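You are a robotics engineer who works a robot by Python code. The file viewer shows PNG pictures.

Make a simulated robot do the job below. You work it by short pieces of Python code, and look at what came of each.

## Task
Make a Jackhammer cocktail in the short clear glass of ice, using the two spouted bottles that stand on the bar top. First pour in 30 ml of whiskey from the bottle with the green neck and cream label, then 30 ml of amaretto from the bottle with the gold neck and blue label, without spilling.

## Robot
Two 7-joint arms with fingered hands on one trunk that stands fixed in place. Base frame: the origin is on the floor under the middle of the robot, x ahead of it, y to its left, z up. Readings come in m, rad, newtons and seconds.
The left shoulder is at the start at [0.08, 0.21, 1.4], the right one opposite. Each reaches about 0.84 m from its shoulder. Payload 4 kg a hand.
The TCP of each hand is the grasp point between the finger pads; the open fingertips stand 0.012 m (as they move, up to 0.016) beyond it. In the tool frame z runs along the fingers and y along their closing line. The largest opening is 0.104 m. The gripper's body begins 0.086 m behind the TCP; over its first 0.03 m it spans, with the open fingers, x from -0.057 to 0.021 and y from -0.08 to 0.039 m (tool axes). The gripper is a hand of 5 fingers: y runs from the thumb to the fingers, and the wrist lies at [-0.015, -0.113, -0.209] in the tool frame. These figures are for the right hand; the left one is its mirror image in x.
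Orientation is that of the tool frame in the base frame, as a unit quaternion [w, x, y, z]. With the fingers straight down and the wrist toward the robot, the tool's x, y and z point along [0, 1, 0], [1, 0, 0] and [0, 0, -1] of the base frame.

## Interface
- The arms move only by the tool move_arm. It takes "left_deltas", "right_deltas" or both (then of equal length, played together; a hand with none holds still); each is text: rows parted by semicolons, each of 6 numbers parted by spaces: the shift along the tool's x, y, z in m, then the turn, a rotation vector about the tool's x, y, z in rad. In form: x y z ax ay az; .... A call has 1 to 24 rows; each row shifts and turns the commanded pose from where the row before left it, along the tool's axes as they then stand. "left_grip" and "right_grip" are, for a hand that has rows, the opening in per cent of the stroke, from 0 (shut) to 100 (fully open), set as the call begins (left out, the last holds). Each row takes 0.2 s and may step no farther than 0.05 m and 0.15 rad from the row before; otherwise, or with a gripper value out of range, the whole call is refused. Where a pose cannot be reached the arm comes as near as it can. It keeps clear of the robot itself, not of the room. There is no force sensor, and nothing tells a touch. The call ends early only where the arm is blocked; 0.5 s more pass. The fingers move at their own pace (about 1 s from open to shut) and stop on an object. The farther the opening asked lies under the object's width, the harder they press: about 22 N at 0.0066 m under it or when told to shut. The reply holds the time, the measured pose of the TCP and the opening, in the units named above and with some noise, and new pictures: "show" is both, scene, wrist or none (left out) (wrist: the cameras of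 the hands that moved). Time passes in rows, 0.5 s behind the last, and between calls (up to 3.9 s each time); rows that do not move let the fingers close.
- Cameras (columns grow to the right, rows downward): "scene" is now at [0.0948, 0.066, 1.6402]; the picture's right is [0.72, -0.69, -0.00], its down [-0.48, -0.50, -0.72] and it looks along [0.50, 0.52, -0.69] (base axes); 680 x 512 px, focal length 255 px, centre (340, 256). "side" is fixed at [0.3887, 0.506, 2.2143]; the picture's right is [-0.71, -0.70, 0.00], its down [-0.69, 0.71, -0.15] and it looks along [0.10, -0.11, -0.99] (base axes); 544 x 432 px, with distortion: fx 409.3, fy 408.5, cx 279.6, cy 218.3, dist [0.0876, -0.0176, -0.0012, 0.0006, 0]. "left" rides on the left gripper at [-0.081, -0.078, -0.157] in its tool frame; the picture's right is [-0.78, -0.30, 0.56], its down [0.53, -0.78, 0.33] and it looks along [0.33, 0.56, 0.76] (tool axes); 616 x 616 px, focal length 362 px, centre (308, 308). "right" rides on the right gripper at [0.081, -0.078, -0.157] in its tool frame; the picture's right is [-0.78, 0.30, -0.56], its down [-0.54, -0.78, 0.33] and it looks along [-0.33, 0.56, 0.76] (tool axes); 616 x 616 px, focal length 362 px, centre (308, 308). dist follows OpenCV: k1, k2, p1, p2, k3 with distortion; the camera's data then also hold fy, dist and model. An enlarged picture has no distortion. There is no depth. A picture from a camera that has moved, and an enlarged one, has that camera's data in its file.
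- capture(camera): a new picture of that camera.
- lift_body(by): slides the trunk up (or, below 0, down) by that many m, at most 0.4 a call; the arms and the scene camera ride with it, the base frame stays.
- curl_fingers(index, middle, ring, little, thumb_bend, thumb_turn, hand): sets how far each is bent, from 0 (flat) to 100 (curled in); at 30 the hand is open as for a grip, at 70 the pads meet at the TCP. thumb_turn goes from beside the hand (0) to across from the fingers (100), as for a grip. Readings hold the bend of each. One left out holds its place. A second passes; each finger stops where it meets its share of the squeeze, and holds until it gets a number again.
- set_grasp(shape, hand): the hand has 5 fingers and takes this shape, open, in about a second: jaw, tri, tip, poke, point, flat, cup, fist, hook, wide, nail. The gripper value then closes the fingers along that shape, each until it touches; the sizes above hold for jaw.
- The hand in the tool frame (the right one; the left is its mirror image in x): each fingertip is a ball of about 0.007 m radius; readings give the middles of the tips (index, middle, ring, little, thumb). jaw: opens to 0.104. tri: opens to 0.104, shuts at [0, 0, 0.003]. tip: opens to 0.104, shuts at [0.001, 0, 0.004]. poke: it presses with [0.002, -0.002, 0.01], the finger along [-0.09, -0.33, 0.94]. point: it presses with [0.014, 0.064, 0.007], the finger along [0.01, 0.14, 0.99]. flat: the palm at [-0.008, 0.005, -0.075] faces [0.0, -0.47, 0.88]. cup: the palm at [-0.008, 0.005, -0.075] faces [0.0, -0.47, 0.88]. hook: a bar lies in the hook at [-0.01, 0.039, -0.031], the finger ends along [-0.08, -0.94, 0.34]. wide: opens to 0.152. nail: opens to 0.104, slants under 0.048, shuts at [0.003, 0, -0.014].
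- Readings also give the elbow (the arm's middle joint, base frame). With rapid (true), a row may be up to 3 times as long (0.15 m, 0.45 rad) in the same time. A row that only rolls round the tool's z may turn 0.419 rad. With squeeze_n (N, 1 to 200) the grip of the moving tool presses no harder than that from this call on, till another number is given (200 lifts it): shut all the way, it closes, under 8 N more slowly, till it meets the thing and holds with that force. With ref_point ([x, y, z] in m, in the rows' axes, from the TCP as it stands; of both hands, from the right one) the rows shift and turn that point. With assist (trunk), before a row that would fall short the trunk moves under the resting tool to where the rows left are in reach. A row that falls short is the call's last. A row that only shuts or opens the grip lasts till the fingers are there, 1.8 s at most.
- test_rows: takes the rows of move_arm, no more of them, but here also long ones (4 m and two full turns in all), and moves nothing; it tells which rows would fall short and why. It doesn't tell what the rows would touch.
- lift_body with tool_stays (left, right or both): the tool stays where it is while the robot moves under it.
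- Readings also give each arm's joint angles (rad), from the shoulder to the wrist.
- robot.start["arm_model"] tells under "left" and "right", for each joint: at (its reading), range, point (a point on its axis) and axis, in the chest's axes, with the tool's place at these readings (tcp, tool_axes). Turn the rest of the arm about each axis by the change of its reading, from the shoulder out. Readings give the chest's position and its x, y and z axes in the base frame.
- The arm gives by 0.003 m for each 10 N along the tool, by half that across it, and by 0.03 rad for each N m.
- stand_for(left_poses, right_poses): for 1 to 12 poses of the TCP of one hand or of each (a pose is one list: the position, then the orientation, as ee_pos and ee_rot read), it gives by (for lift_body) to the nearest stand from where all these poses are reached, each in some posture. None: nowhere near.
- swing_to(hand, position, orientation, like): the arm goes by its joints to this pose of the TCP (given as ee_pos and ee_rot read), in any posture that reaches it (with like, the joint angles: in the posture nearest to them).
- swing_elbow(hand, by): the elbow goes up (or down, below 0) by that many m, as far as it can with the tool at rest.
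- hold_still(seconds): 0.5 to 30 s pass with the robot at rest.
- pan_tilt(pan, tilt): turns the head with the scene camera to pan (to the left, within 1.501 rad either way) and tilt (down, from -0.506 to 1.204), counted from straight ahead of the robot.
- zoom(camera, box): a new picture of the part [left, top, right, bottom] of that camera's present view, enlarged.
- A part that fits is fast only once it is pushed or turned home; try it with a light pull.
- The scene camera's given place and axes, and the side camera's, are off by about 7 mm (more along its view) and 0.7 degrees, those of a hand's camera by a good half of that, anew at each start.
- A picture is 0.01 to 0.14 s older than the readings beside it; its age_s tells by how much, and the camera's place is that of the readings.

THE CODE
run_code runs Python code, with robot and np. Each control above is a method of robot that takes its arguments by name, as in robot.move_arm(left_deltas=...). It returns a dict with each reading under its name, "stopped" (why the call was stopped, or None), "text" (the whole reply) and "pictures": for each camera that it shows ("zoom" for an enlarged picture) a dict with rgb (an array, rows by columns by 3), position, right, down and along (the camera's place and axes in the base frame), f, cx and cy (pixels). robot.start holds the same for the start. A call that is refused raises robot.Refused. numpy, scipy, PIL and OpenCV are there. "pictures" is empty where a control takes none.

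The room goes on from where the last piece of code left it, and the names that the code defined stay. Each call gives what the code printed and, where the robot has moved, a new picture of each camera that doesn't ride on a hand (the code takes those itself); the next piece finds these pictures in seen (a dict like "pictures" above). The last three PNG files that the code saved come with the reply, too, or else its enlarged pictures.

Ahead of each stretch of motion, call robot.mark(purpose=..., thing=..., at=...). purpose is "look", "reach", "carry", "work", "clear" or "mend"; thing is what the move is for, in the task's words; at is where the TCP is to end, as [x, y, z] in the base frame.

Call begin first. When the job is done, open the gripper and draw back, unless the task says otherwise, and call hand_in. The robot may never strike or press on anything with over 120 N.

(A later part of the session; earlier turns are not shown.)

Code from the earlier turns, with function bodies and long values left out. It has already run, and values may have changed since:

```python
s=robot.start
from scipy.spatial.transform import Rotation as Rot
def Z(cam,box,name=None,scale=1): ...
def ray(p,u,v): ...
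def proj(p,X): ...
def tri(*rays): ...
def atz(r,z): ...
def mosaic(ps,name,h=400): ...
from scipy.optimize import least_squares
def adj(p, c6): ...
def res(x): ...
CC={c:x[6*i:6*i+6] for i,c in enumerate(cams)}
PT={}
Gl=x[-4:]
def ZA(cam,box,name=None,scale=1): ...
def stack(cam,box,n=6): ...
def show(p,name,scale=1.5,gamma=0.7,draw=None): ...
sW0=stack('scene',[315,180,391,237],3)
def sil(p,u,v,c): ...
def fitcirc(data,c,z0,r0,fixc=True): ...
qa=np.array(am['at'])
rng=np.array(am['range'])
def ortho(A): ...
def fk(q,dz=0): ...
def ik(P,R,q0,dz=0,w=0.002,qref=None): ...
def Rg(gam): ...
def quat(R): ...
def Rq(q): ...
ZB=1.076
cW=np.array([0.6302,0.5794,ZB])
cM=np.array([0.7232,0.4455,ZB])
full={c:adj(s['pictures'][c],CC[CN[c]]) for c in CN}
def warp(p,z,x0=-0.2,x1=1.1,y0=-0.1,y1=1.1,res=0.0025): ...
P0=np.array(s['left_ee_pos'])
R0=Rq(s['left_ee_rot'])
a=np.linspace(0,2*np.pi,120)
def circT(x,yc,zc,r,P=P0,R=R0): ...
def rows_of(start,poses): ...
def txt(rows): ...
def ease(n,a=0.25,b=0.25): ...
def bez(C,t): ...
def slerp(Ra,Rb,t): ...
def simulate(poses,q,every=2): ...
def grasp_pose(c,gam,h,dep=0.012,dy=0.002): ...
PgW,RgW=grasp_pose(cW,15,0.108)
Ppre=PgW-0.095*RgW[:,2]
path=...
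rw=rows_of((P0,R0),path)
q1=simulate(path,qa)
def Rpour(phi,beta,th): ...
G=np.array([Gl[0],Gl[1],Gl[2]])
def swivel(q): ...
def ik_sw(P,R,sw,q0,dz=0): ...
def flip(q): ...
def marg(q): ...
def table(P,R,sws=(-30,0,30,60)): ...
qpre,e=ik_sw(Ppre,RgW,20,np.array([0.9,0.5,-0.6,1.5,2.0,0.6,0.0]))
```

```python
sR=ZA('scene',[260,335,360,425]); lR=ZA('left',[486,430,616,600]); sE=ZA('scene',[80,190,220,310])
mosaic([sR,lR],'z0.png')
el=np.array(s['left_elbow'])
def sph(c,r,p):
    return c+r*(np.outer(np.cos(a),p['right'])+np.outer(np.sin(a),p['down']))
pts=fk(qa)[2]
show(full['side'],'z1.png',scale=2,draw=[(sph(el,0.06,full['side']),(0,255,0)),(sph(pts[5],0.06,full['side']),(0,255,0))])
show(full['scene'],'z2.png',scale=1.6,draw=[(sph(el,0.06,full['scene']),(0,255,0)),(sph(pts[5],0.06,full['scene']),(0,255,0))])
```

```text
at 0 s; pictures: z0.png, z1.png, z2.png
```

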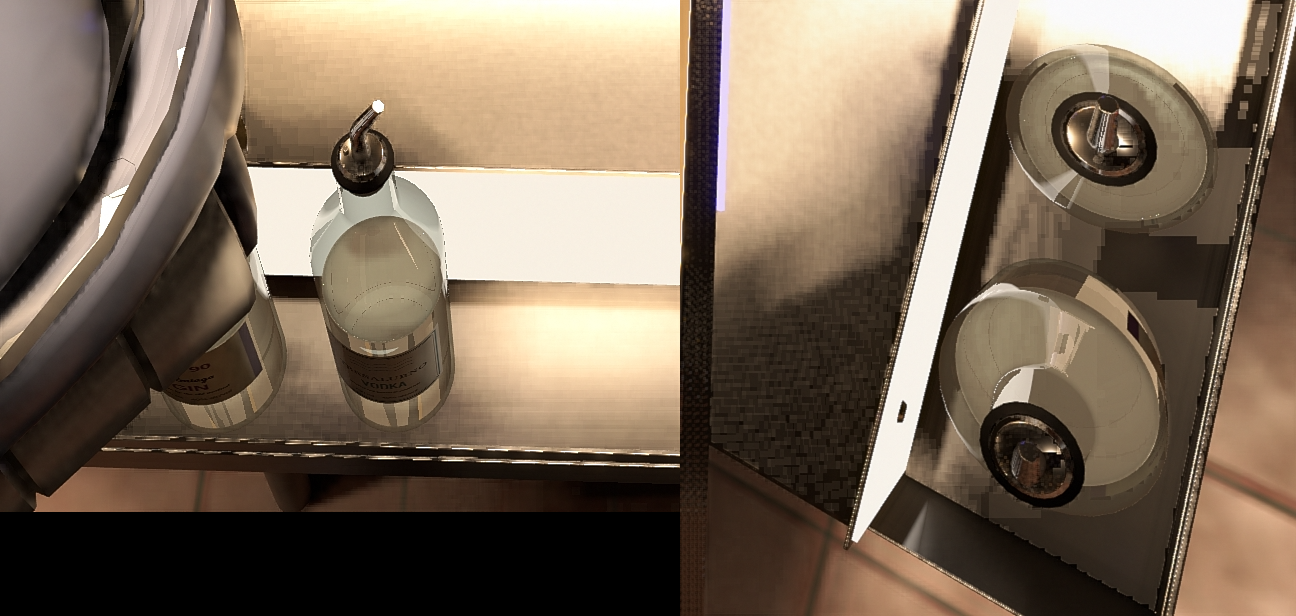

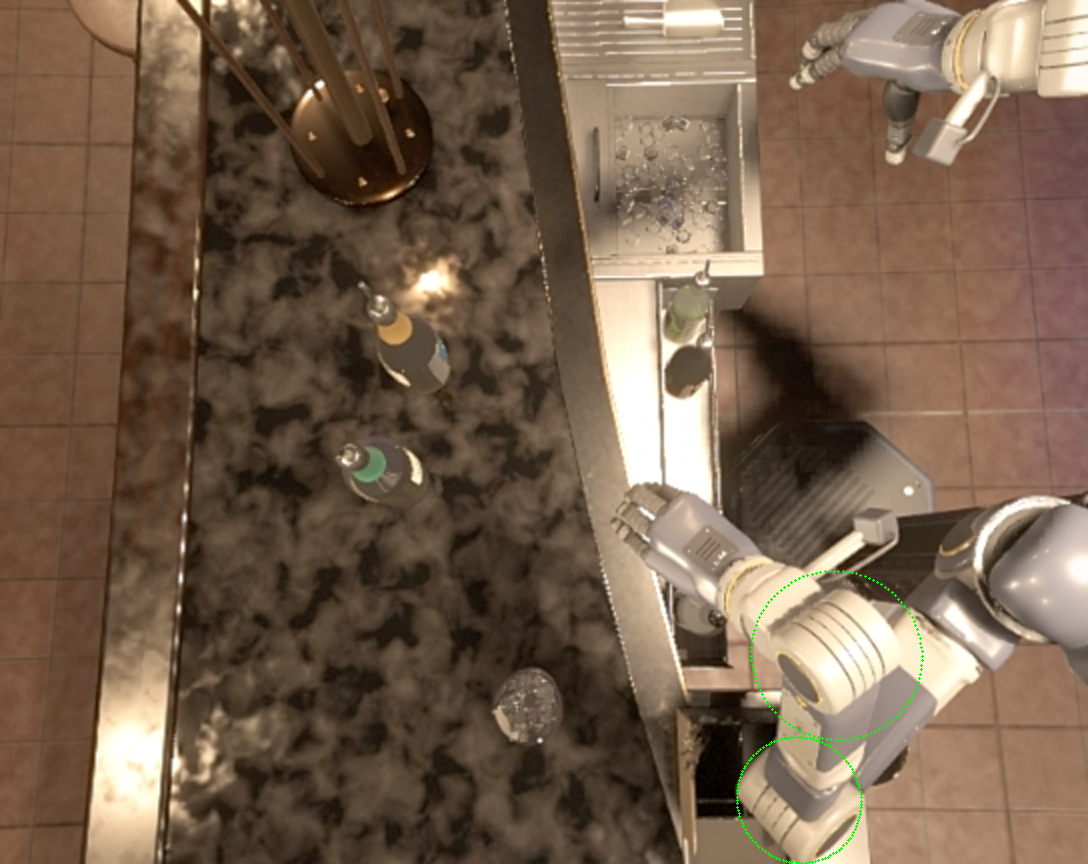

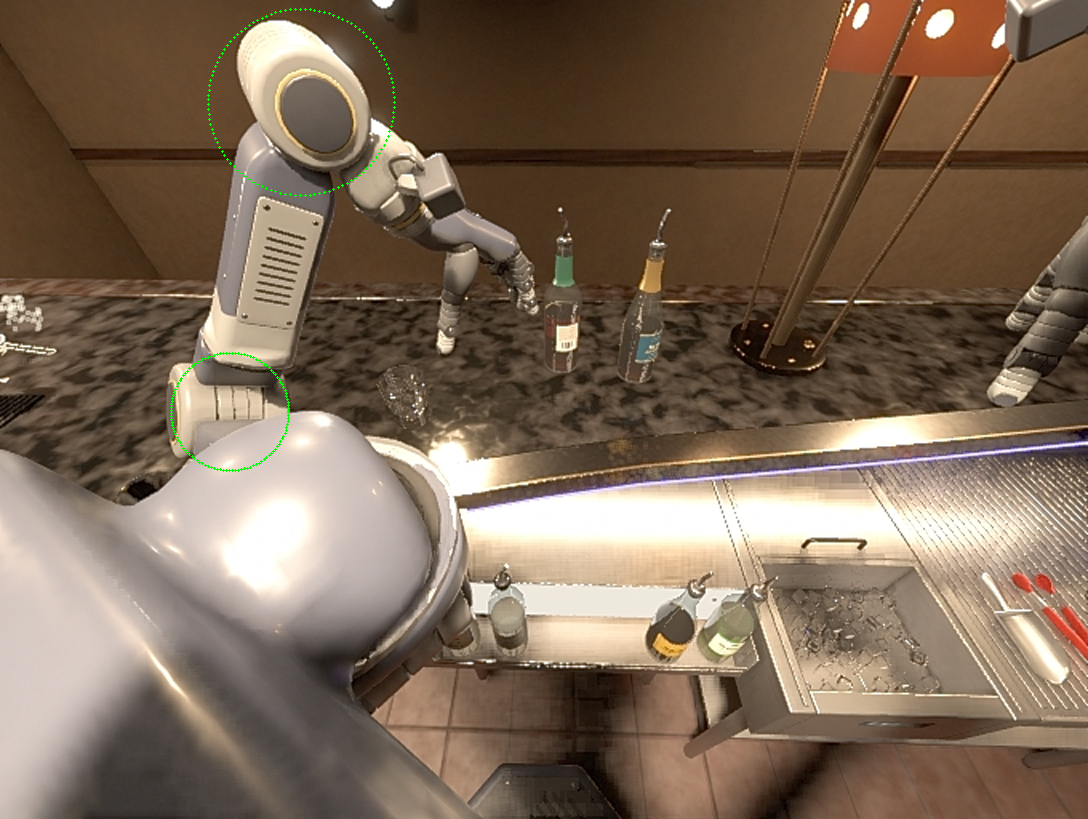

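```python
print('vodka tip',tri(ray(sR,377,106),ray(lR,1108-680,106)))
print('gin tip at z1.02',atz(ray(lR,1026-680,462),1.02))
for back,up,sw in [(0.12,0.0,25),(0.13,0.01,30),(0.14,0.015,35)]:
    Pp=PgW-back*RgW[:,2]+[0,0,up]
    qq,e=ik_sw(Pp,RgW,sw,qpre); print(back,up,sw,Pp,qq)
    for t in np.linspace(0.4,1,7):
        q=qa+(qq-qa)*t; p,r,pts=fk(q)
        tp=p+np.array(s['left_fingertips'])@r.T
        print('  ',round(t,1),p,'el',pts[3],'wr',pts[5],'minz',tp[:,2].min().round(3),'dW',np.linalg.norm(tp[:,:2]-cW[:2],axis=1).min().round(3))
```

```text
vodka tip (array([0.2501, 0.3207, 1.0243]), [0.0001, 0.0001])
gin tip at z1.02 [0.1751 0.396  1.02  ]
0.12 0.0 25 [0.5264 0.5495 1.184 ] [ 1.5204  0.3724 -1.2392  1.5562  2.0632  0.6499 -0.1741]
   0.4 [0.4863 0.3765 1.4264] el [0.068  0.4605 1.2334] wr [0.2789 0.4928 1.4451] minz 1.388 dW 0.177
   0.5 [0.5134 0.4035 1.43  ] el [0.0683 0.4416 1.2082] wr [0.2956 0.4951 1.3975] minz 1.391 dW 0.139
   0.6 [0.5338 0.4408 1.4183] el [0.0684 0.4202 1.1851] wr [0.3109 0.4893 1.3487] minz 1.383 dW 0.1
   0.7 [0.5466 0.4819 1.387 ] el [0.0682 0.3965 1.1644] wr [0.3246 0.4753 1.3001] minz 1.359 dW 0.069
   0.8 [0.5505 0.5188 1.3352] el [0.0678 0.3709 1.1464] wr [0.3365 0.4531 1.2531] minz 1.311 dW 0.067
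   0.9 [0.5442 0.5435 1.2655] el [0.067  0.3436 1.1312] wr [0.3462 0.4231 1.2089] minz 1.23 dW 0.088
   1.0 [0.5264 0.5495 1.184 ] el [0.0659 0.3149 1.1189] wr [0.3537 0.3858 1.169 ] minz 1.141 dW 0.118
0.13 0.01 30 [0.5167 0.5469 1.194 ] [ 1.6304  0.4288 -1.3908  1.6157  2.1304  0.7103 -0.1775]
   0.4 [0.4822 0.3703 1.419 ] el [0.0561 0.4639 1.2399] wr [0.2761 0.4878 1.4433] minz 1.381 dW 0.185
   0.5 [0.5085 0.3958 1.4237] el [0.0545 0.4466 1.2157] wr [0.2909 0.4895 1.3963] minz 1.385 dW 0.148
   0.6 [0.528  0.4324 1.4142] el [0.0533 0.4271 1.1934] wr [0.3044 0.4834 1.3488] minz 1.378 dW 0.11
   0.7 [0.5396 0.4738 1.386 ] el [0.0525 0.4056 1.1732] wr [0.3165 0.4695 1.3019] minz 1.357 dW 0.079
   0.8 [0.5423 0.5119 1.3378] el [0.0521 0.3822 1.1551] wr [0.3271 0.4479 1.2572] minz 1.314 dW 0.075
   0.9 [0.5349 0.5385 1.2718] el [0.0522 0.3573 1.1395] wr [0.3363 0.4189 1.2158] minz 1.236 dW 0.096
   1.0 [0.5167 0.5469 1.194 ] el [0.0527 0.331  1.1264] wr [0.344  0.3832 1.179 ] minz 1.151 dW 0.127
0.14 0.015 35 [0.5071 0.5443 1.199 ] [ 1.715   0.4878 -1.5186  1.6614  2.17    0.7655 -0.1509]
   0.4 [0.4798 0.3657 1.4123] el [0.0466 0.467  1.2466] wr [0.2746 0.4835 1.4419] minz 1.376 dW 0.19
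   0.5 [0.5056 0.3898 1.4171] el [0.0434 0.4512 1.2236] wr [0.2879 0.4847 1.3953] minz 1.379 dW 0.154
   0.6 [0.5243 0.4257 1.4087] el [0.0409 0.4335 1.2023] wr [0.2997 0.4784 1.3484] minz 1.374 dW 0.117
   0.7 [0.5349 0.467  1.3824] el [0.0392 0.4139 1.1826] wr [0.3102 0.4646 1.3025] minz 1.354 dW 0.087
   0.8 [0.5361 0.5059 1.3366] el [0.0385 0.3927 1.1648] wr [0.3194 0.4434 1.2589] minz 1.313 dW 0.081
   0.9 [0.5269 0.5339 1.2736] el [0.0386 0.3701 1.1489] wr [0.3274 0.4152 1.2191] minz 1.238 dW 0.103
   1.0 [0.5071 0.5443 1.199 ] el [0.0397 0.3463 1.1352] wr [0.3343 0.3806 1.184 ] minz 1.156 dW 0.136
at 0 s; pictures: none, as the robot has not moved
```

```python
Pp=PgW-0.13*RgW[:,2]+[0,0,0.01]
qq,e=ik_sw(Pp,RgW,28,qpre)
robot.mark(purpose='reach',thing='whiskey bottle with the green neck',at=[float(v) for v in PgW])
r=robot.swing_to(hand='left',position=[float(v) for v in Pp],orientation=quat(RgW),like=[float(v) for v in qq])
print(r['text']); last=r
cur=(Pp.copy(),RgW.copy())
def meas(r): return np.array(r['left_ee_pos']),Rq(r['left_ee_rot'])
def err(r,c):
    p,R=meas(r); return p-c[0],Rot.from_matrix(R@c[1].T).as_rotvec()
print(err(r,cur))
l1=adj(robot.capture(camera='left')['pictures']['left'],CC['l'])
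def circW(c,z,r): return np.stack([c[0]+r*np.cos(a),c[1]+r*np.sin(a),np.full_like(a,z)],1)
show(l1,'z0.png',draw=[(circW(cW,ZB,0.0378),(0,255,0)),(circW(cW,1.208,0.0352),(255,255,0)),(circW(cM,ZB,0.039),(0,255,0)),(circW(cM,1.1987,0.036),(255,255,0)),(np.array([PT['Wtip'],PT['Mtip']]),(255,0,0))])
```

```text
time: 4.3
left_ee_pos: [0.5182, 0.5471, 1.1939]
left_ee_rot: [0.701, -0.092, 0.701, 0.092]
left_gripper_width: 0.1037
left_shape: jaw
left_bend: [30.0, 30.0, 30.0, 30.0, 30.0, 97.0]
left_fingertips: [[-0.0053, 0.0577, 0.003], [0.0104, 0.0592, 0.0044], [0.028, 0.0594, 0.0003], [0.043, 0.0574, -0.0192], [-0.0004, -0.0584, 0.002]]
left_joint angles: [1.112, 1.578, -2.539, 1.613, -0.168, -1.494, -2.168]
left_elbow: [0.2025, 0.4844, 1.4245]
right_ee_pos: [0.4933, 0.0123, 1.4674]
right_ee_rot: [0.0, 0.707, 0.707, -0.001]
right_gripper_width: 0.1039
right_shape: jaw
right_bend: [30.0, 30.0, 30.0, 30.0, 30.0, 97.0]
right_fingertips: [[0.0055, 0.0578, 0.0024], [-0.0111, 0.0592, 0.0035], [-0.028, 0.0591, 0.0002], [-0.0434, 0.0567, -0.0187], [-0.0006, -0.0589, 0.0024]]
right_joint angles: [0.066, 1.916, -0.956, 1.312, 1.091, -2.011, 1.049]
right_elbow: [0.3622, -0.2455, 1.498]
trunk travel left (down, up): [-0.775, 0.065]
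chest position: [0.0038, 0.0024, 1.4067]
chest axes: [[1.0, 0.0, -0.0027], [0.0, 1.0, -0.0014], [0.0027, 0.0014, 1.0]]
head pan, tilt: [0.806, 0.759]
(array([ 0.0015,  0.0002, -0.0001]), array([ 0.    ,  0.    , -0.0008]))
at 4 s; pictures: scene, side, z0.png
```

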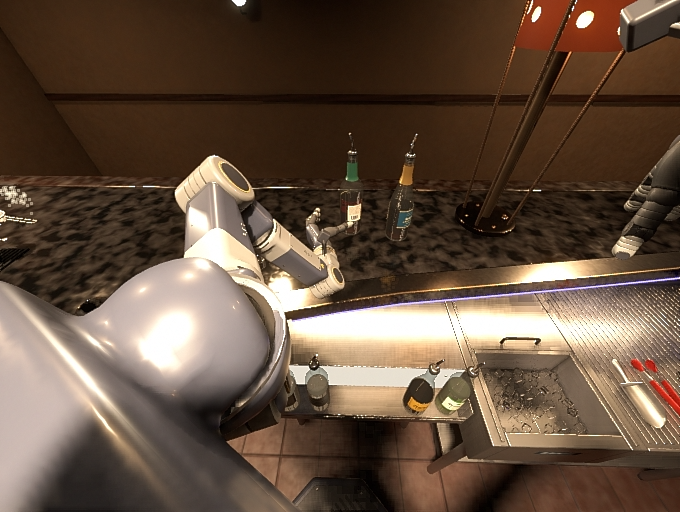

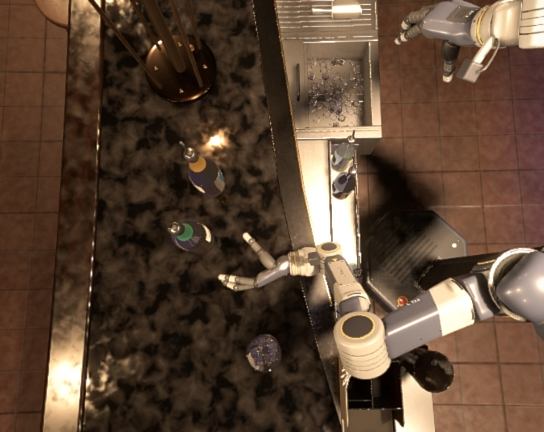

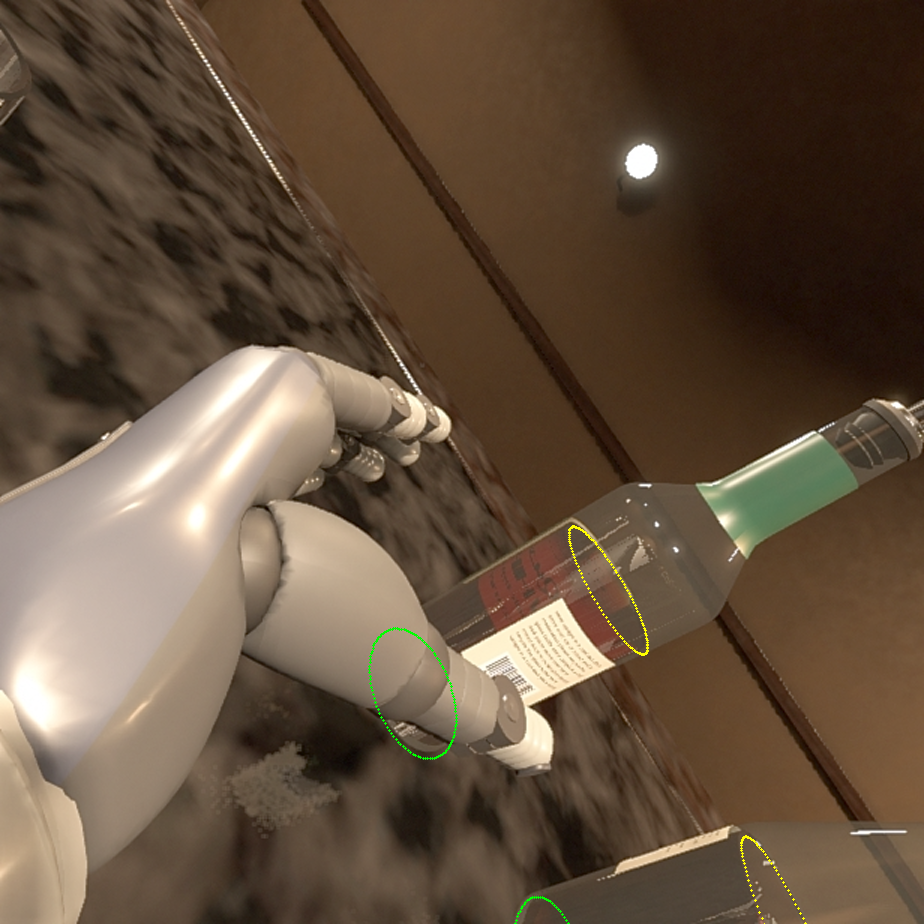

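```python
lW1=stack('left',[290,290,520,500],2)
show(lW1,'z0.png',scale=1.6)
qn=np.array(last['left_joint angles']); print('swivel',swivel(qn))
def tableB(P,R,sws):
    for sw in sws:
        q,e=ik_sw(P,R,sw,qn if sw>70 else np.array([1.0,0.9,-1.4,1.3,-0.7,-1.2,-2]))
        if q[5]>0: q=flip(q)
        print('   sw',sw,np.round(q,2),'m',round(marg(q),2),'el',np.round(fk(q)[2][3],2),'' if e<1e-4 else 'FAIL')
print('grasp W'); tableB(PgW,RgW,(50,70,90,110))
for g in (-25,-15):
    print('grasp M',g); tableB(*grasp_pose(cM,g,0.103),(30,50,70,90,110))
for phi,beta,tt in [(150,130,[-0.22,0.008,-0.018]),(160,125,[-0.22,0.008,-0.018]),(140,90,[-0.23,0.004,-0.002]),(140,75,[-0.23,0.004,-0.002])]:
    R=Rpour(phi,beta,100); P=G+[0,0,0.025]-R@np.array(tt); print('pour',phi,beta,P); tableB(P,R,(20,50,70,90,110))
```

```text
swivel 135.45536392740883
grasp W
   sw 50 [ 1.05  0.81 -1.21  1.06 -0.93 -0.83 -2.98] m 0.02 el [0.17 0.4  1.19] 
   sw 70 [ 1.09  0.98 -1.54  1.06 -0.72 -0.96 -2.83] m 0.17 el [0.18 0.44 1.23] 
   sw 90 [ 1.07  1.16 -1.83  1.06 -0.51 -1.06 -2.66] m 0.34 el [0.2  0.46 1.28] 
   sw 110 [ 1.    1.32 -2.11  1.06 -0.29 -1.12 -2.48] m 0.46 el [0.22 0.47 1.34] 
grasp M -25
   sw 30 [ 0.8   0.74 -0.73  0.89  3.04 -0.09 -1.01] m -0.18 el [0.2  0.36 1.17] 
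   sw 50 [ 0.93  0.86 -1.13  0.89 -1.93 -0.18 -2.01] m 0.86 el [0.2 0.4 1.2] 
   sw 70 [ 0.98  1.   -1.47  0.89 -1.52 -0.33 -2.11] m 0.86 el [0.2  0.43 1.24] 
   sw 90 [ 0.97  1.15 -1.78  0.89 -1.27 -0.47 -2.04] m 0.78 el [0.22 0.45 1.28] 
   sw 110 [ 0.91  1.29 -2.08  0.89 -1.05 -0.61 -1.92] m 0.48 el [0.24 0.45 1.33] 
grasp M -15
   sw 30 [ 0.75  0.71 -0.75  0.95 -1.35 -0.23 -2.89] m 0.11 el [0.2  0.35 1.16] 
   sw 50 [ 0.88  0.84 -1.16  0.95 -1.19 -0.38 -2.74] m 0.26 el [0.2  0.39 1.19] 
   sw 70 [ 0.93  0.99 -1.5   0.95 -1.02 -0.53 -2.58] m 0.43 el [0.21 0.42 1.24] 
   sw 90 [ 0.92  1.15 -1.8   0.95 -0.85 -0.65 -2.41] m 0.59 el [0.23 0.44 1.28] 
   sw 110 [ 0.85  1.3  -2.09  0.95 -0.68 -0.77 -2.23] m 0.47 el [0.26 0.44 1.33] 
pour 150 130 [0.4888 0.5598 1.2502]
   sw 20 [ 1.13  0.38 -0.94  1.59 -1.14 -0.91 -1.65] m 0.74 el [0.11 0.31 1.12] 
   sw 50 [ 1.37  0.73 -1.51  1.59 -0.88 -1.22 -1.43] m 0.5 el [0.1  0.41 1.18] 
   sw 70 [ 1.35  0.98 -1.75  1.59 -0.68 -1.4  -1.25] m 0.52 el [0.12 0.46 1.24] 
   sw 90 [ 1.27  1.21 -1.96  1.59 -0.46 -1.53 -1.04] m 0.47 el [0.15 0.49 1.3 ] 
   sw 110 [ 1.15  1.43 -2.17  1.59 -0.21 -1.61 -0.8 ] m 0.39 el [0.19 0.49 1.37] 
pour 160 125 [0.5038 0.5956 1.2493]
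   sw 20 [ 0.87  0.52 -0.67  1.41 -1.06 -1.07 -1.7 ] m 0.94 el [0.16 0.32 1.13] 
   sw 50 [ 1.16  0.81 -1.31  1.41 -0.74 -1.33 -1.48] m 0.67 el [0.15 0.41 1.19] 
   sw 70 [ 1.19  1.03 -1.6   1.41 -0.51 -1.46 -1.29] m 0.54 el [0.16 0.46 1.25] 
   sw 90 [ 1.16  1.26 -1.85  1.41 -0.25 -1.55 -1.08] m 0.46 el [0.18 0.48 1.31] 
   sw 110 [ 1.07  1.46 -2.1   1.41  0.01 -1.58 -0.86] m 0.43 el [0.21 0.48 1.38] 
pour 140 90 [0.4737 0.5155 1.2384]
   sw 20 [ 1.12  0.53 -0.73  1.97 -0.01 -1.5  -2.48] m 0.51 el [0.13 0.34 1.13] 
   sw 50 [ 1.47  0.91 -1.29  1.97  0.24 -1.45 -2.05] m 0.4 el [0.08 0.44 1.21] 
   sw 70 [ 1.52  1.19 -1.51  1.97  0.39 -1.35 -1.77] m 0.34 el [0.07 0.49 1.29] 
   sw 90 [ 1.51  1.48 -1.7   1.97  0.51 -1.23 -1.5 ] m 0.36 el [0.08 0.51 1.38] 
   sw 110 [ 1.44  1.76 -1.9   1.97  0.59 -1.07 -1.23] m 0.4 el [0.1  0.5  1.46] 
pour 140 75 [0.4744 0.5162 1.2378]
   sw 20 [ 1.01  0.72 -0.54  1.85  0.23 -1.79 -2.54] m 0.21 el [0.17 0.37 1.16] 
   sw 50 [ 1.38  1.03 -1.1   1.85  0.61 -1.62 -2.15] m 0.39 el [0.11 0.46 1.24] 
   sw 70 [ 1.48  1.3  -1.35  1.85  0.81 -1.44 -1.94] m 0.39 el [0.09 0.5  1.31] 
   sw 90 [ 1.51  1.57 -1.57  1.85  0.98 -1.22 -1.76] m 0.35 el [0.08 0.51 1.4 ] 
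   sw 110 [ 1.48  1.85 -1.78  1.85  1.11 -0.98 -1.6 ] m 0.31 el [0.09 0.5  1.49]
at 4 s; pictures: z0.png
```

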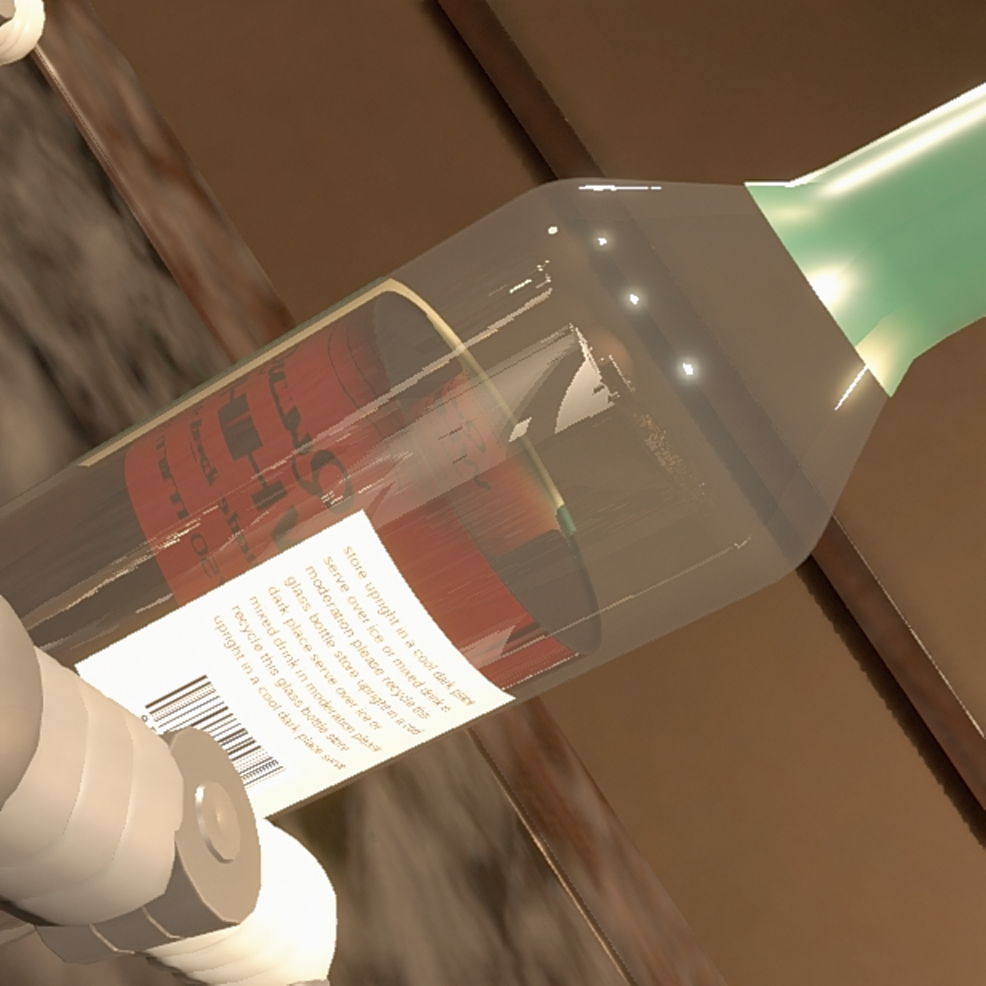

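```python
S=[(lW1,u/1.6,v/1.6) for u,v in [(0,505),(300,327),(500,207),(300,803),(560,680),(770,580)]]+[(sW0,u/1.5,v/1.5) for u,v in [(338,100),(655,100),(340,400),(637,400),(340,620),(624,620)]]
def dist_axis(p,u,v,c):
    o,d=ray(p,u,v); n=np.array([-d[1],d[0]]); n/=np.linalg.norm(n); return abs((c[:2]-o[:2])@n)
for pp in S[:6]: print(sil(*pp,cW))
so=least_squares(lambda x:[dist_axis(p,u,v,x[:2])-x[2] for p,u,v in S]+list(0.3*(x[:2]-cW[:2])),[*cW[:2],0.0378],x_scale=0.01); print(so.x,np.round(so.fun*1000,1))
cW2=np.array([*so.x[:2],ZB])
print('level',fitcirc([(lW1,u/1.6,v/1.6) for u,v in [(390,292),(450,350),(520,450),(575,545),(598,620),(372,320),(388,392),(450,495),(520,590),(580,653)]],cW2,1.208,0.035,fixc=False))
print('label top',fitcirc([(lW1,u/1.6,v/1.6) for u,v in [(363,510),(410,587),(460,650),(514,698)]],cW2,1.19,0.038))
for u,v in [(560,180),(660,180),(745,183),(800,180),(900,127),(812,552),(850,480),(895,395),(915,358),(980,318)]: print(sil(lW1,u/1.6,v/1.6,cW2))
print('tool frame of axis at planned grasp',RgW.T@(cW2-PgW))
```

```text
(0.0402, 1.1177)
(0.04, 1.1915)
(0.0401, 1.2347)
(0.0345, 1.147)
(0.0344, 1.201)
(0.0343, 1.2399)
[0.6361 0.5857 0.0383] [ 0.8  0.6  0.8 -0.6 -0.6 -0.7 -0.5 -0.  -0.9  0.6 -0.8  1.2  1.8  1.9]
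level (array([1.2767, 0.    , 0.3867, 0.43  ]), array([ 0., -0., -0.,  0.,  0.,  0.,  0., -0., -0.,  0.]))
label top (array([1.1933, 0.0387]), array([ 0.53, -0.11, -0.67,  0.25]))
(0.0377, 1.2451)
(0.0289, 1.2595)
(0.0212, 1.2709)
(0.0171, 1.2786)
(0.0167, 1.2963)
(0.0365, 1.247)
(0.0291, 1.2583)
(0.0205, 1.2717)
(0.0168, 1.2775)
(0.0158, 1.2892)
tool frame of axis at planned grasp [ 0.108   0.0066 -0.0046]
at 4 s; pictures: none, as the robot has not moved
```

```python
Pm,Rm=meas(last)
tips=Pm+np.array(last['left_fingertips'])@Rm.T
d1=ZA('side',[160,210,290,310])
def ball(c,r,p): return c+r*(np.outer(np.cos(a[::4]),p['right'])+np.outer(np.sin(a[::4]),p['down']))
show(d1,'z0.png',scale=2,draw=[(ball(tips[0],0.007,d1),(255,0,0)),(ball(tips[4],0.007,d1),(255,0,0)),(ball(tips[1],0.007,d1),(0,0,255)),(circW(cW,ZB,0.0372),(0,255,0)),(circW(cW,1.243,0.0372),(0,255,0))])
s1=ZA('scene',[290,180,380,250])
show(s1,'z1.png',scale=1.5,draw=[(ball(tips[0],0.007,s1),(255,0,0)),(ball(tips[4],0.007,s1),(255,0,0)),(circW(cW,ZB,0.0372),(0,255,0)),(circW(cW,1.208,0.035),(0,255,0))])
l2=ZA('left',[230,230,410,530])
show(l2,'z2.png',scale=1.5,draw=[(ball(tips[0],0.007,l2),(255,0,0)),(ball(tips[4],0.007,l2),(255,0,0))])
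```

```text
at 4 s; pictures: z0.png, z1.png, z2.png
```

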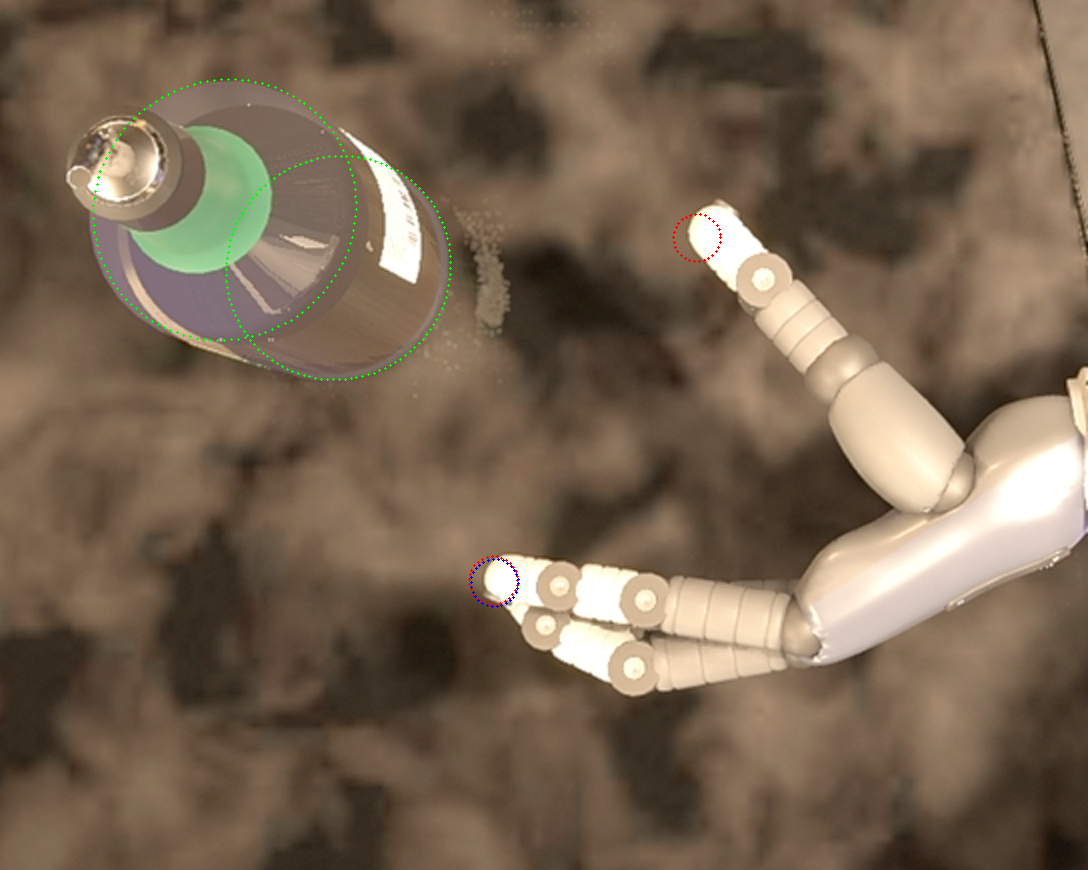

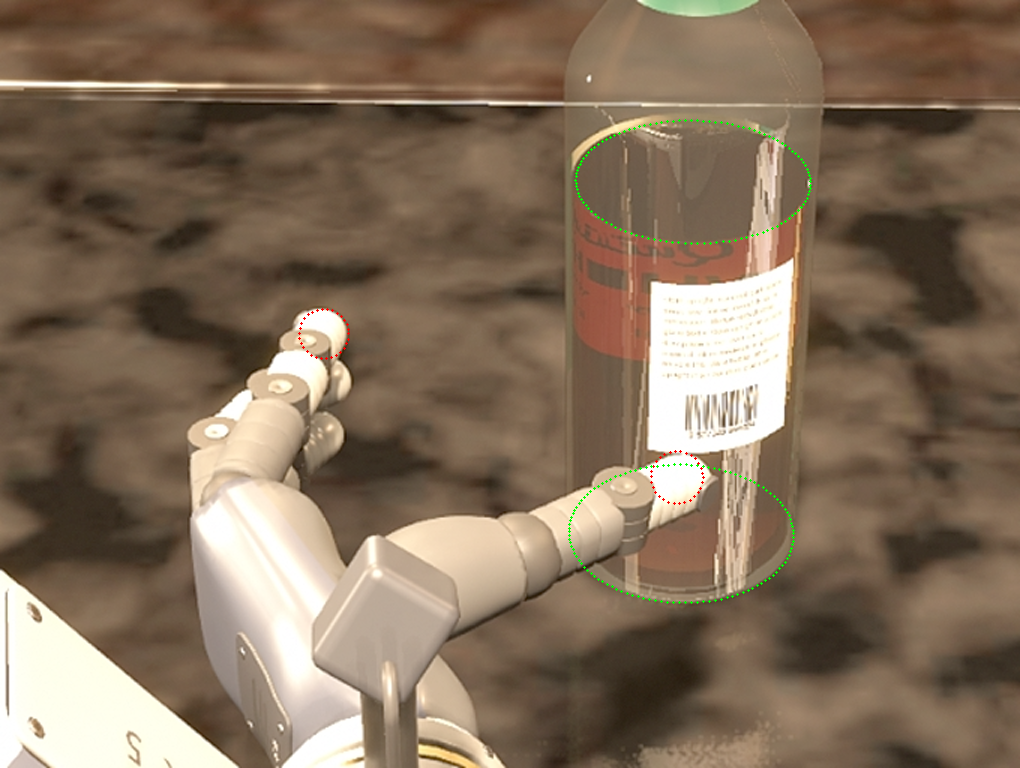

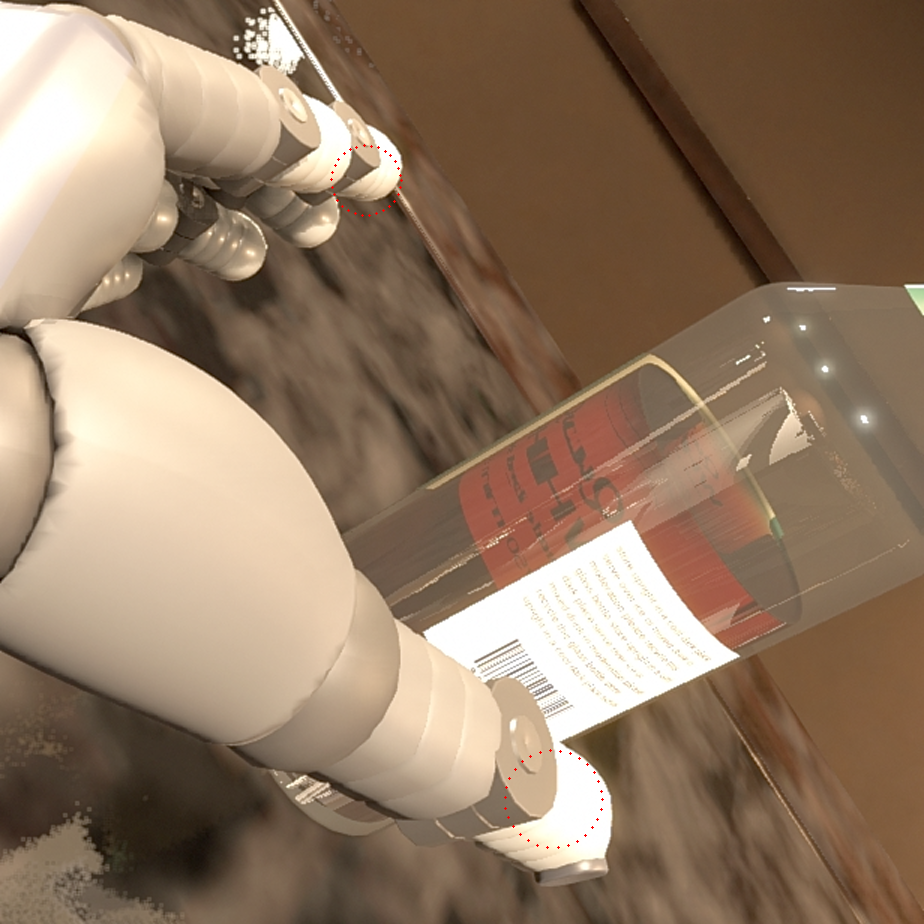

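```python
cW=np.array([0.6315,0.5828,ZB])
PgW,RgW=grasp_pose(cW,15,0.108,dep=0.016,dy=-0.001)
def go(poses,show_='none',**kw):
    global cur,last
    rw=rows_of(cur,poses)
    assert len(rw)<=24
    assert np.linalg.norm(rw[:,:3],axis=1).max()<=0.05 and np.linalg.norm(rw[:,3:],axis=1).max()<=0.15,(np.linalg.norm(rw[:,:3],axis=1).max(),np.linalg.norm(rw[:,3:],axis=1).max())
    r=robot.move_arm(left_deltas=txt(rw),show=show_,**kw)
    cur=(poses[-1][0].copy(),poses[-1][1].copy()); last=r
    return r
def rep(r):
    q=np.array(r['left_joint angles']); e=err(r,cur)
    print('t',r['time'],'stopped',r['stopped'],'pos',r['left_ee_pos'],'err',e[0],e[1],'w',r['left_gripper_width'],'\n q',q,'sw',round(swivel(q)),'el',r['left_elbow'],'chest',r['chest position'],'bend',r['left_bend'])
    extra=r['text'].split('time:')[0].strip()
    if extra: print('TEXT:',extra)
Pa=cur[0].copy()
path=[(bez([Pa,PgW-0.08*RgW[:,2],PgW],t),RgW) for t in ease(8,0.25,0.5)]
r=go(path); rep(r)
Pm,Rm=meas(r)
d1=ZA('side',[160,200,260,280]); show(d1,'z0.png',scale=1.6)
l2=stack('left',[215,215,545,545],1); show(l2,'z1.png',scale=1.5)
```

```text
t 6.5 stopped None pos [0.6461, 0.5869, 1.183] err [-0.0006 -0.001  -0.001 ] [-0.0024 -0.0032 -0.0008] w 0.1037 
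 q [ 0.965  1.395 -2.222  1.058 -0.197 -1.129 -2.403] sw 119 el [0.2376, 0.4636, 1.3547] chest [0.0045, 0.0016, 1.3969] bend [30.0, 30.0, 30.0, 30.0, 30.0, 97.0]
at 7 s; pictures: scene, side, z0.png, z1.png
```

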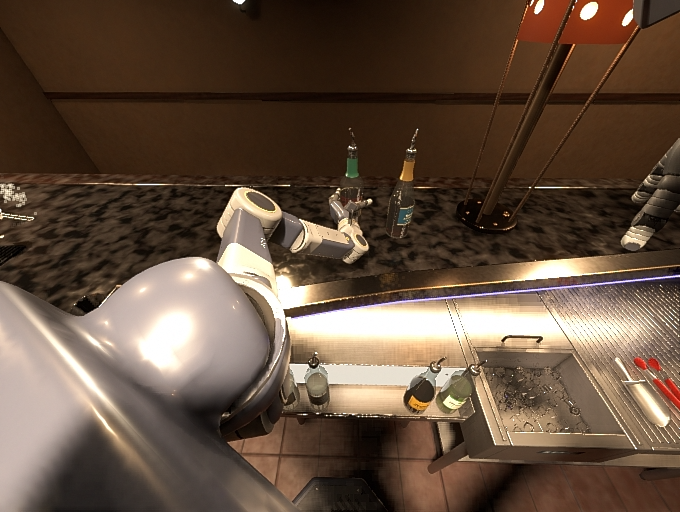

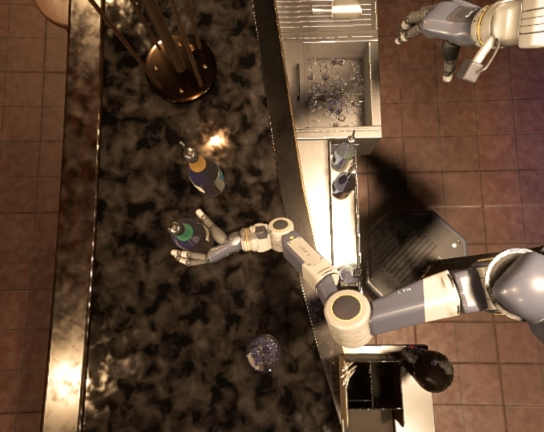

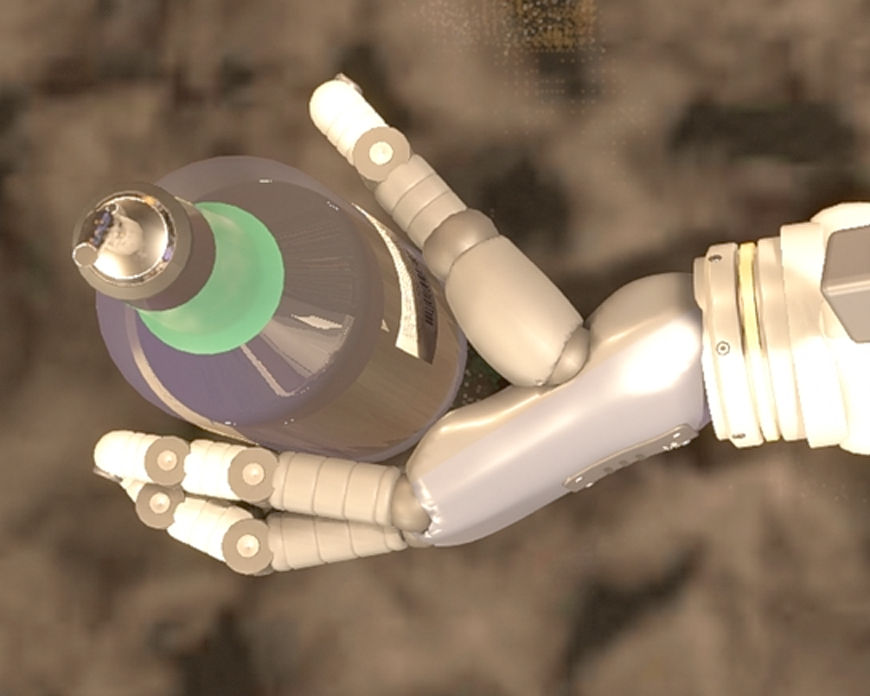

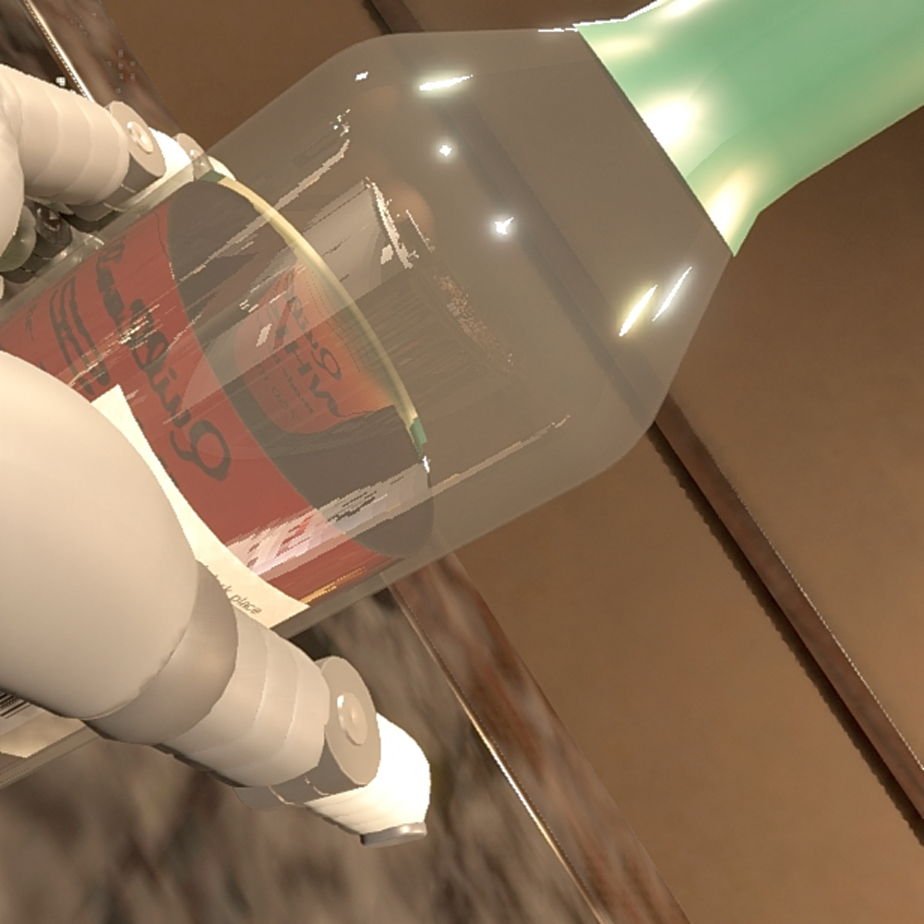

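```python
lW_open=l2; dW_open=d1; PmW_open=(Pm,Rm)
r=go([cur],left_grip=0); rep(r); print(r['left_fingertips'])
d1=ZA('side',[160,200,260,280]); show(d1,'z0.png',scale=1.6)
l2=stack('left',[215,215,545,545],1); show(l2,'z1.png',scale=1.5)
```

```text
t 8.4 stopped None pos [0.6472, 0.5884, 1.1829] err [ 0.0005  0.0005 -0.0011] [0.007  0.0009 0.0006] w 0.063 
 q [ 0.965  1.395 -2.224  1.058 -0.199 -1.129 -2.405] sw 119 el [0.2346, 0.4618, 1.3554] chest [0.0045, 0.0037, 1.3953] bend [46.0, 46.0, 45.0, 43.0, 45.0, 99.0]
[[-0.0054, 0.0379, 0.0043], [0.0107, 0.0379, 0.0044], [0.0279, 0.0402, 0.0002], [0.043, 0.044, -0.0132], [-0.0012, -0.0409, 0.0025]]
at 8 s; pictures: scene, side, z0.png, z1.png
```

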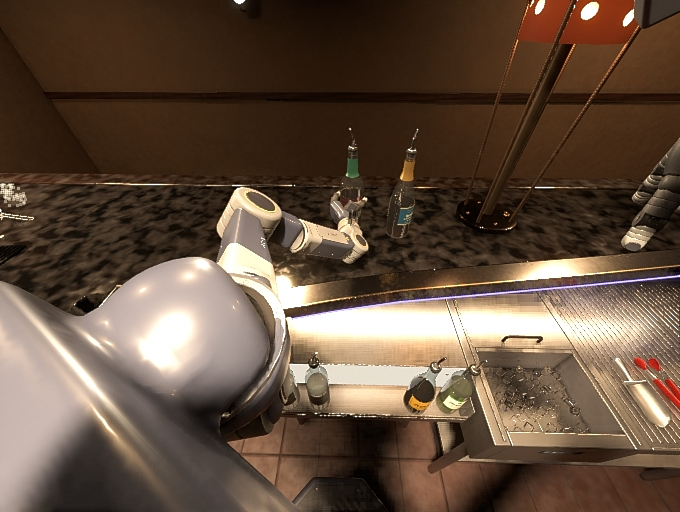

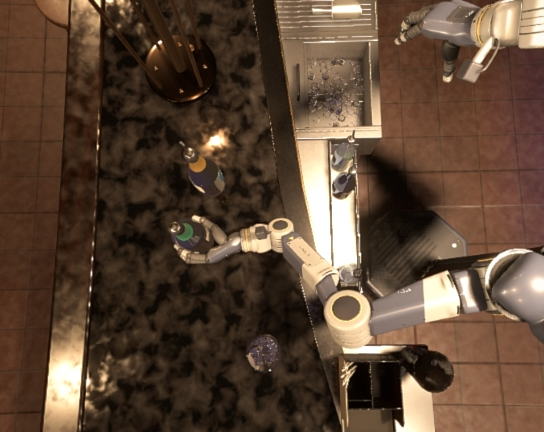

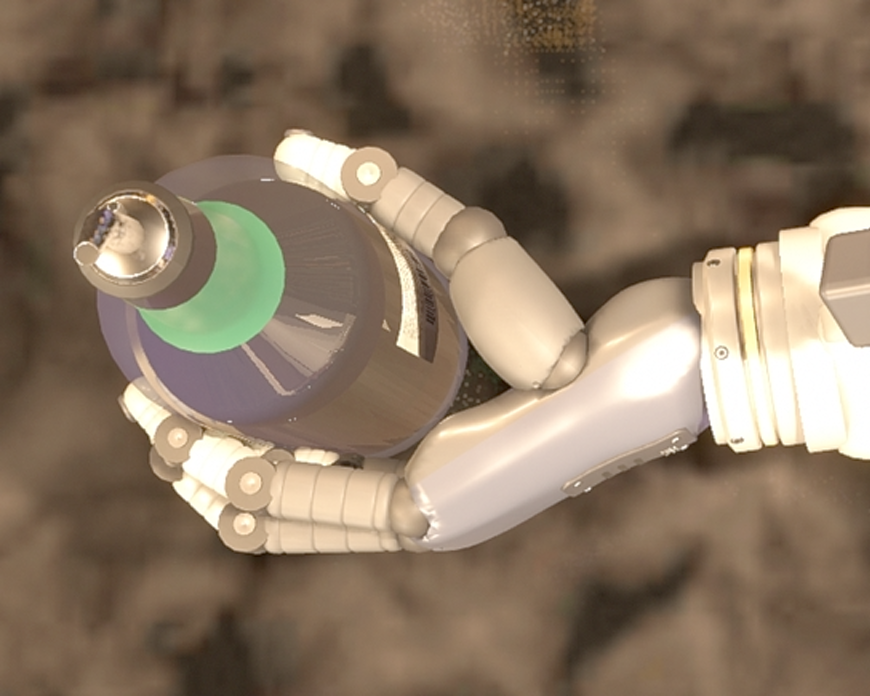

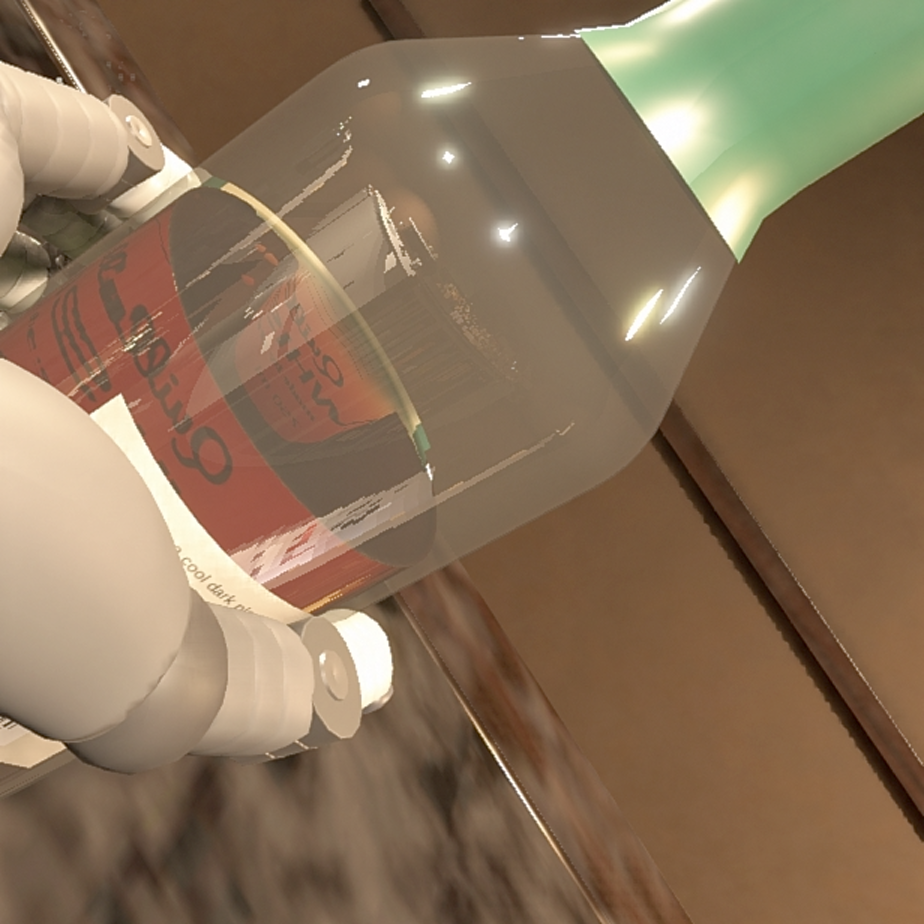

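```python
from scipy.ndimage import map_coordinates, gaussian_filter
lW_g=l2; PmW_g=meas(last)
lW_full=stack('left',[0,0,616,616],1)
lW_lev=stack('left',[255,265,405,435],3)
def edges(p,P,rad=6,sig=1.2,sign=None,chan=None):
    # for each point of the 3D curve P, the nearest strong edge along the curve's normal
    uv=proj(p,P); t=np.gradient(uv,axis=0); t/=np.linalg.norm(t,axis=1)[:,None]; n=np.stack([t[:,1],-t[:,0]],1)
    im=gaussian_filter(p['rgb'].astype(float),(sig,sig,0)); ss=np.arange(-rad,rad+.01,0.25); out=[]
    for c,nn,tt in zip(uv,n,t):
        pr=0
        for k in (-2,0,2):
            xy=c+ss[:,None]*nn+k*tt
            pr=pr+np.stack([map_coordinates(im[...,j],[xy[:,1],xy[:,0]],order=1,mode='nearest') for j in range(3)],1)/3
        g=np.gradient(pr,axis=0)*4
        g=np.linalg.norm(g,axis=1) if chan is None else g@np.array(chan)
        i=np.argmax(g); out.append([*(c+ss[i]*nn),g[i],ss[i]])
    return np.array(out)
pts_l=[(172,215),(190,315),(225,385),(270,460),(320,520),(385,566),(433,545),(436,500),(205,186),(260,220),(320,295),(370,367)]
S=[(lW_g,u/1.5,v/1.5) for u,v in [(230,147),(320,73),(60,270),(450,556),(580,491),(30,783)]]
for pp in S: print(sil(*pp,cW))
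so=least_squares(lambda x:[dist_axis(p,u,v,x[:2])-0.0372 for p,u,v in S],cW[:2],x_scale=0.01); print(so.x,np.round(so.fun*1000,2))
cWh=np.array([*so.x,ZB])
f=fitcirc([(lW_g,u/1.5,v/1.5) for u,v in pts_l],cWh,1.208,0.035); print(f)
show(lW_lev,'z0.png',scale=1.6,draw=[(circW(cWh,*f[0]),(0,255,0))])
show(lW_full,'z1.png',scale=1.5)
print(sil(lW_g,582/1.5,31/1.5,cWh),sil(lW_g,739/1.5,263/1.5,cWh))
```

```text
(0.0372, 1.2172)
(0.038, 1.2359)
(0.0379, 1.1796)
(0.0368, 1.2113)
(0.0373, 1.2338)
(0.0376, 1.1186)
[0.6304 0.5821] [-0.48  0.26  0.22 -0.42  0.03  0.38]
(array([1.2054, 0.0337]), array([ 0.72, -1.39, -2.41, -1.21,  0.  ,  1.45,  2.88,  4.18,  2.9 ,  1.35, -4.64, -3.84]))
(0.0196, 1.2701) (0.0204, 1.2695)
at 8 s; pictures: z0.png, z1.png
```

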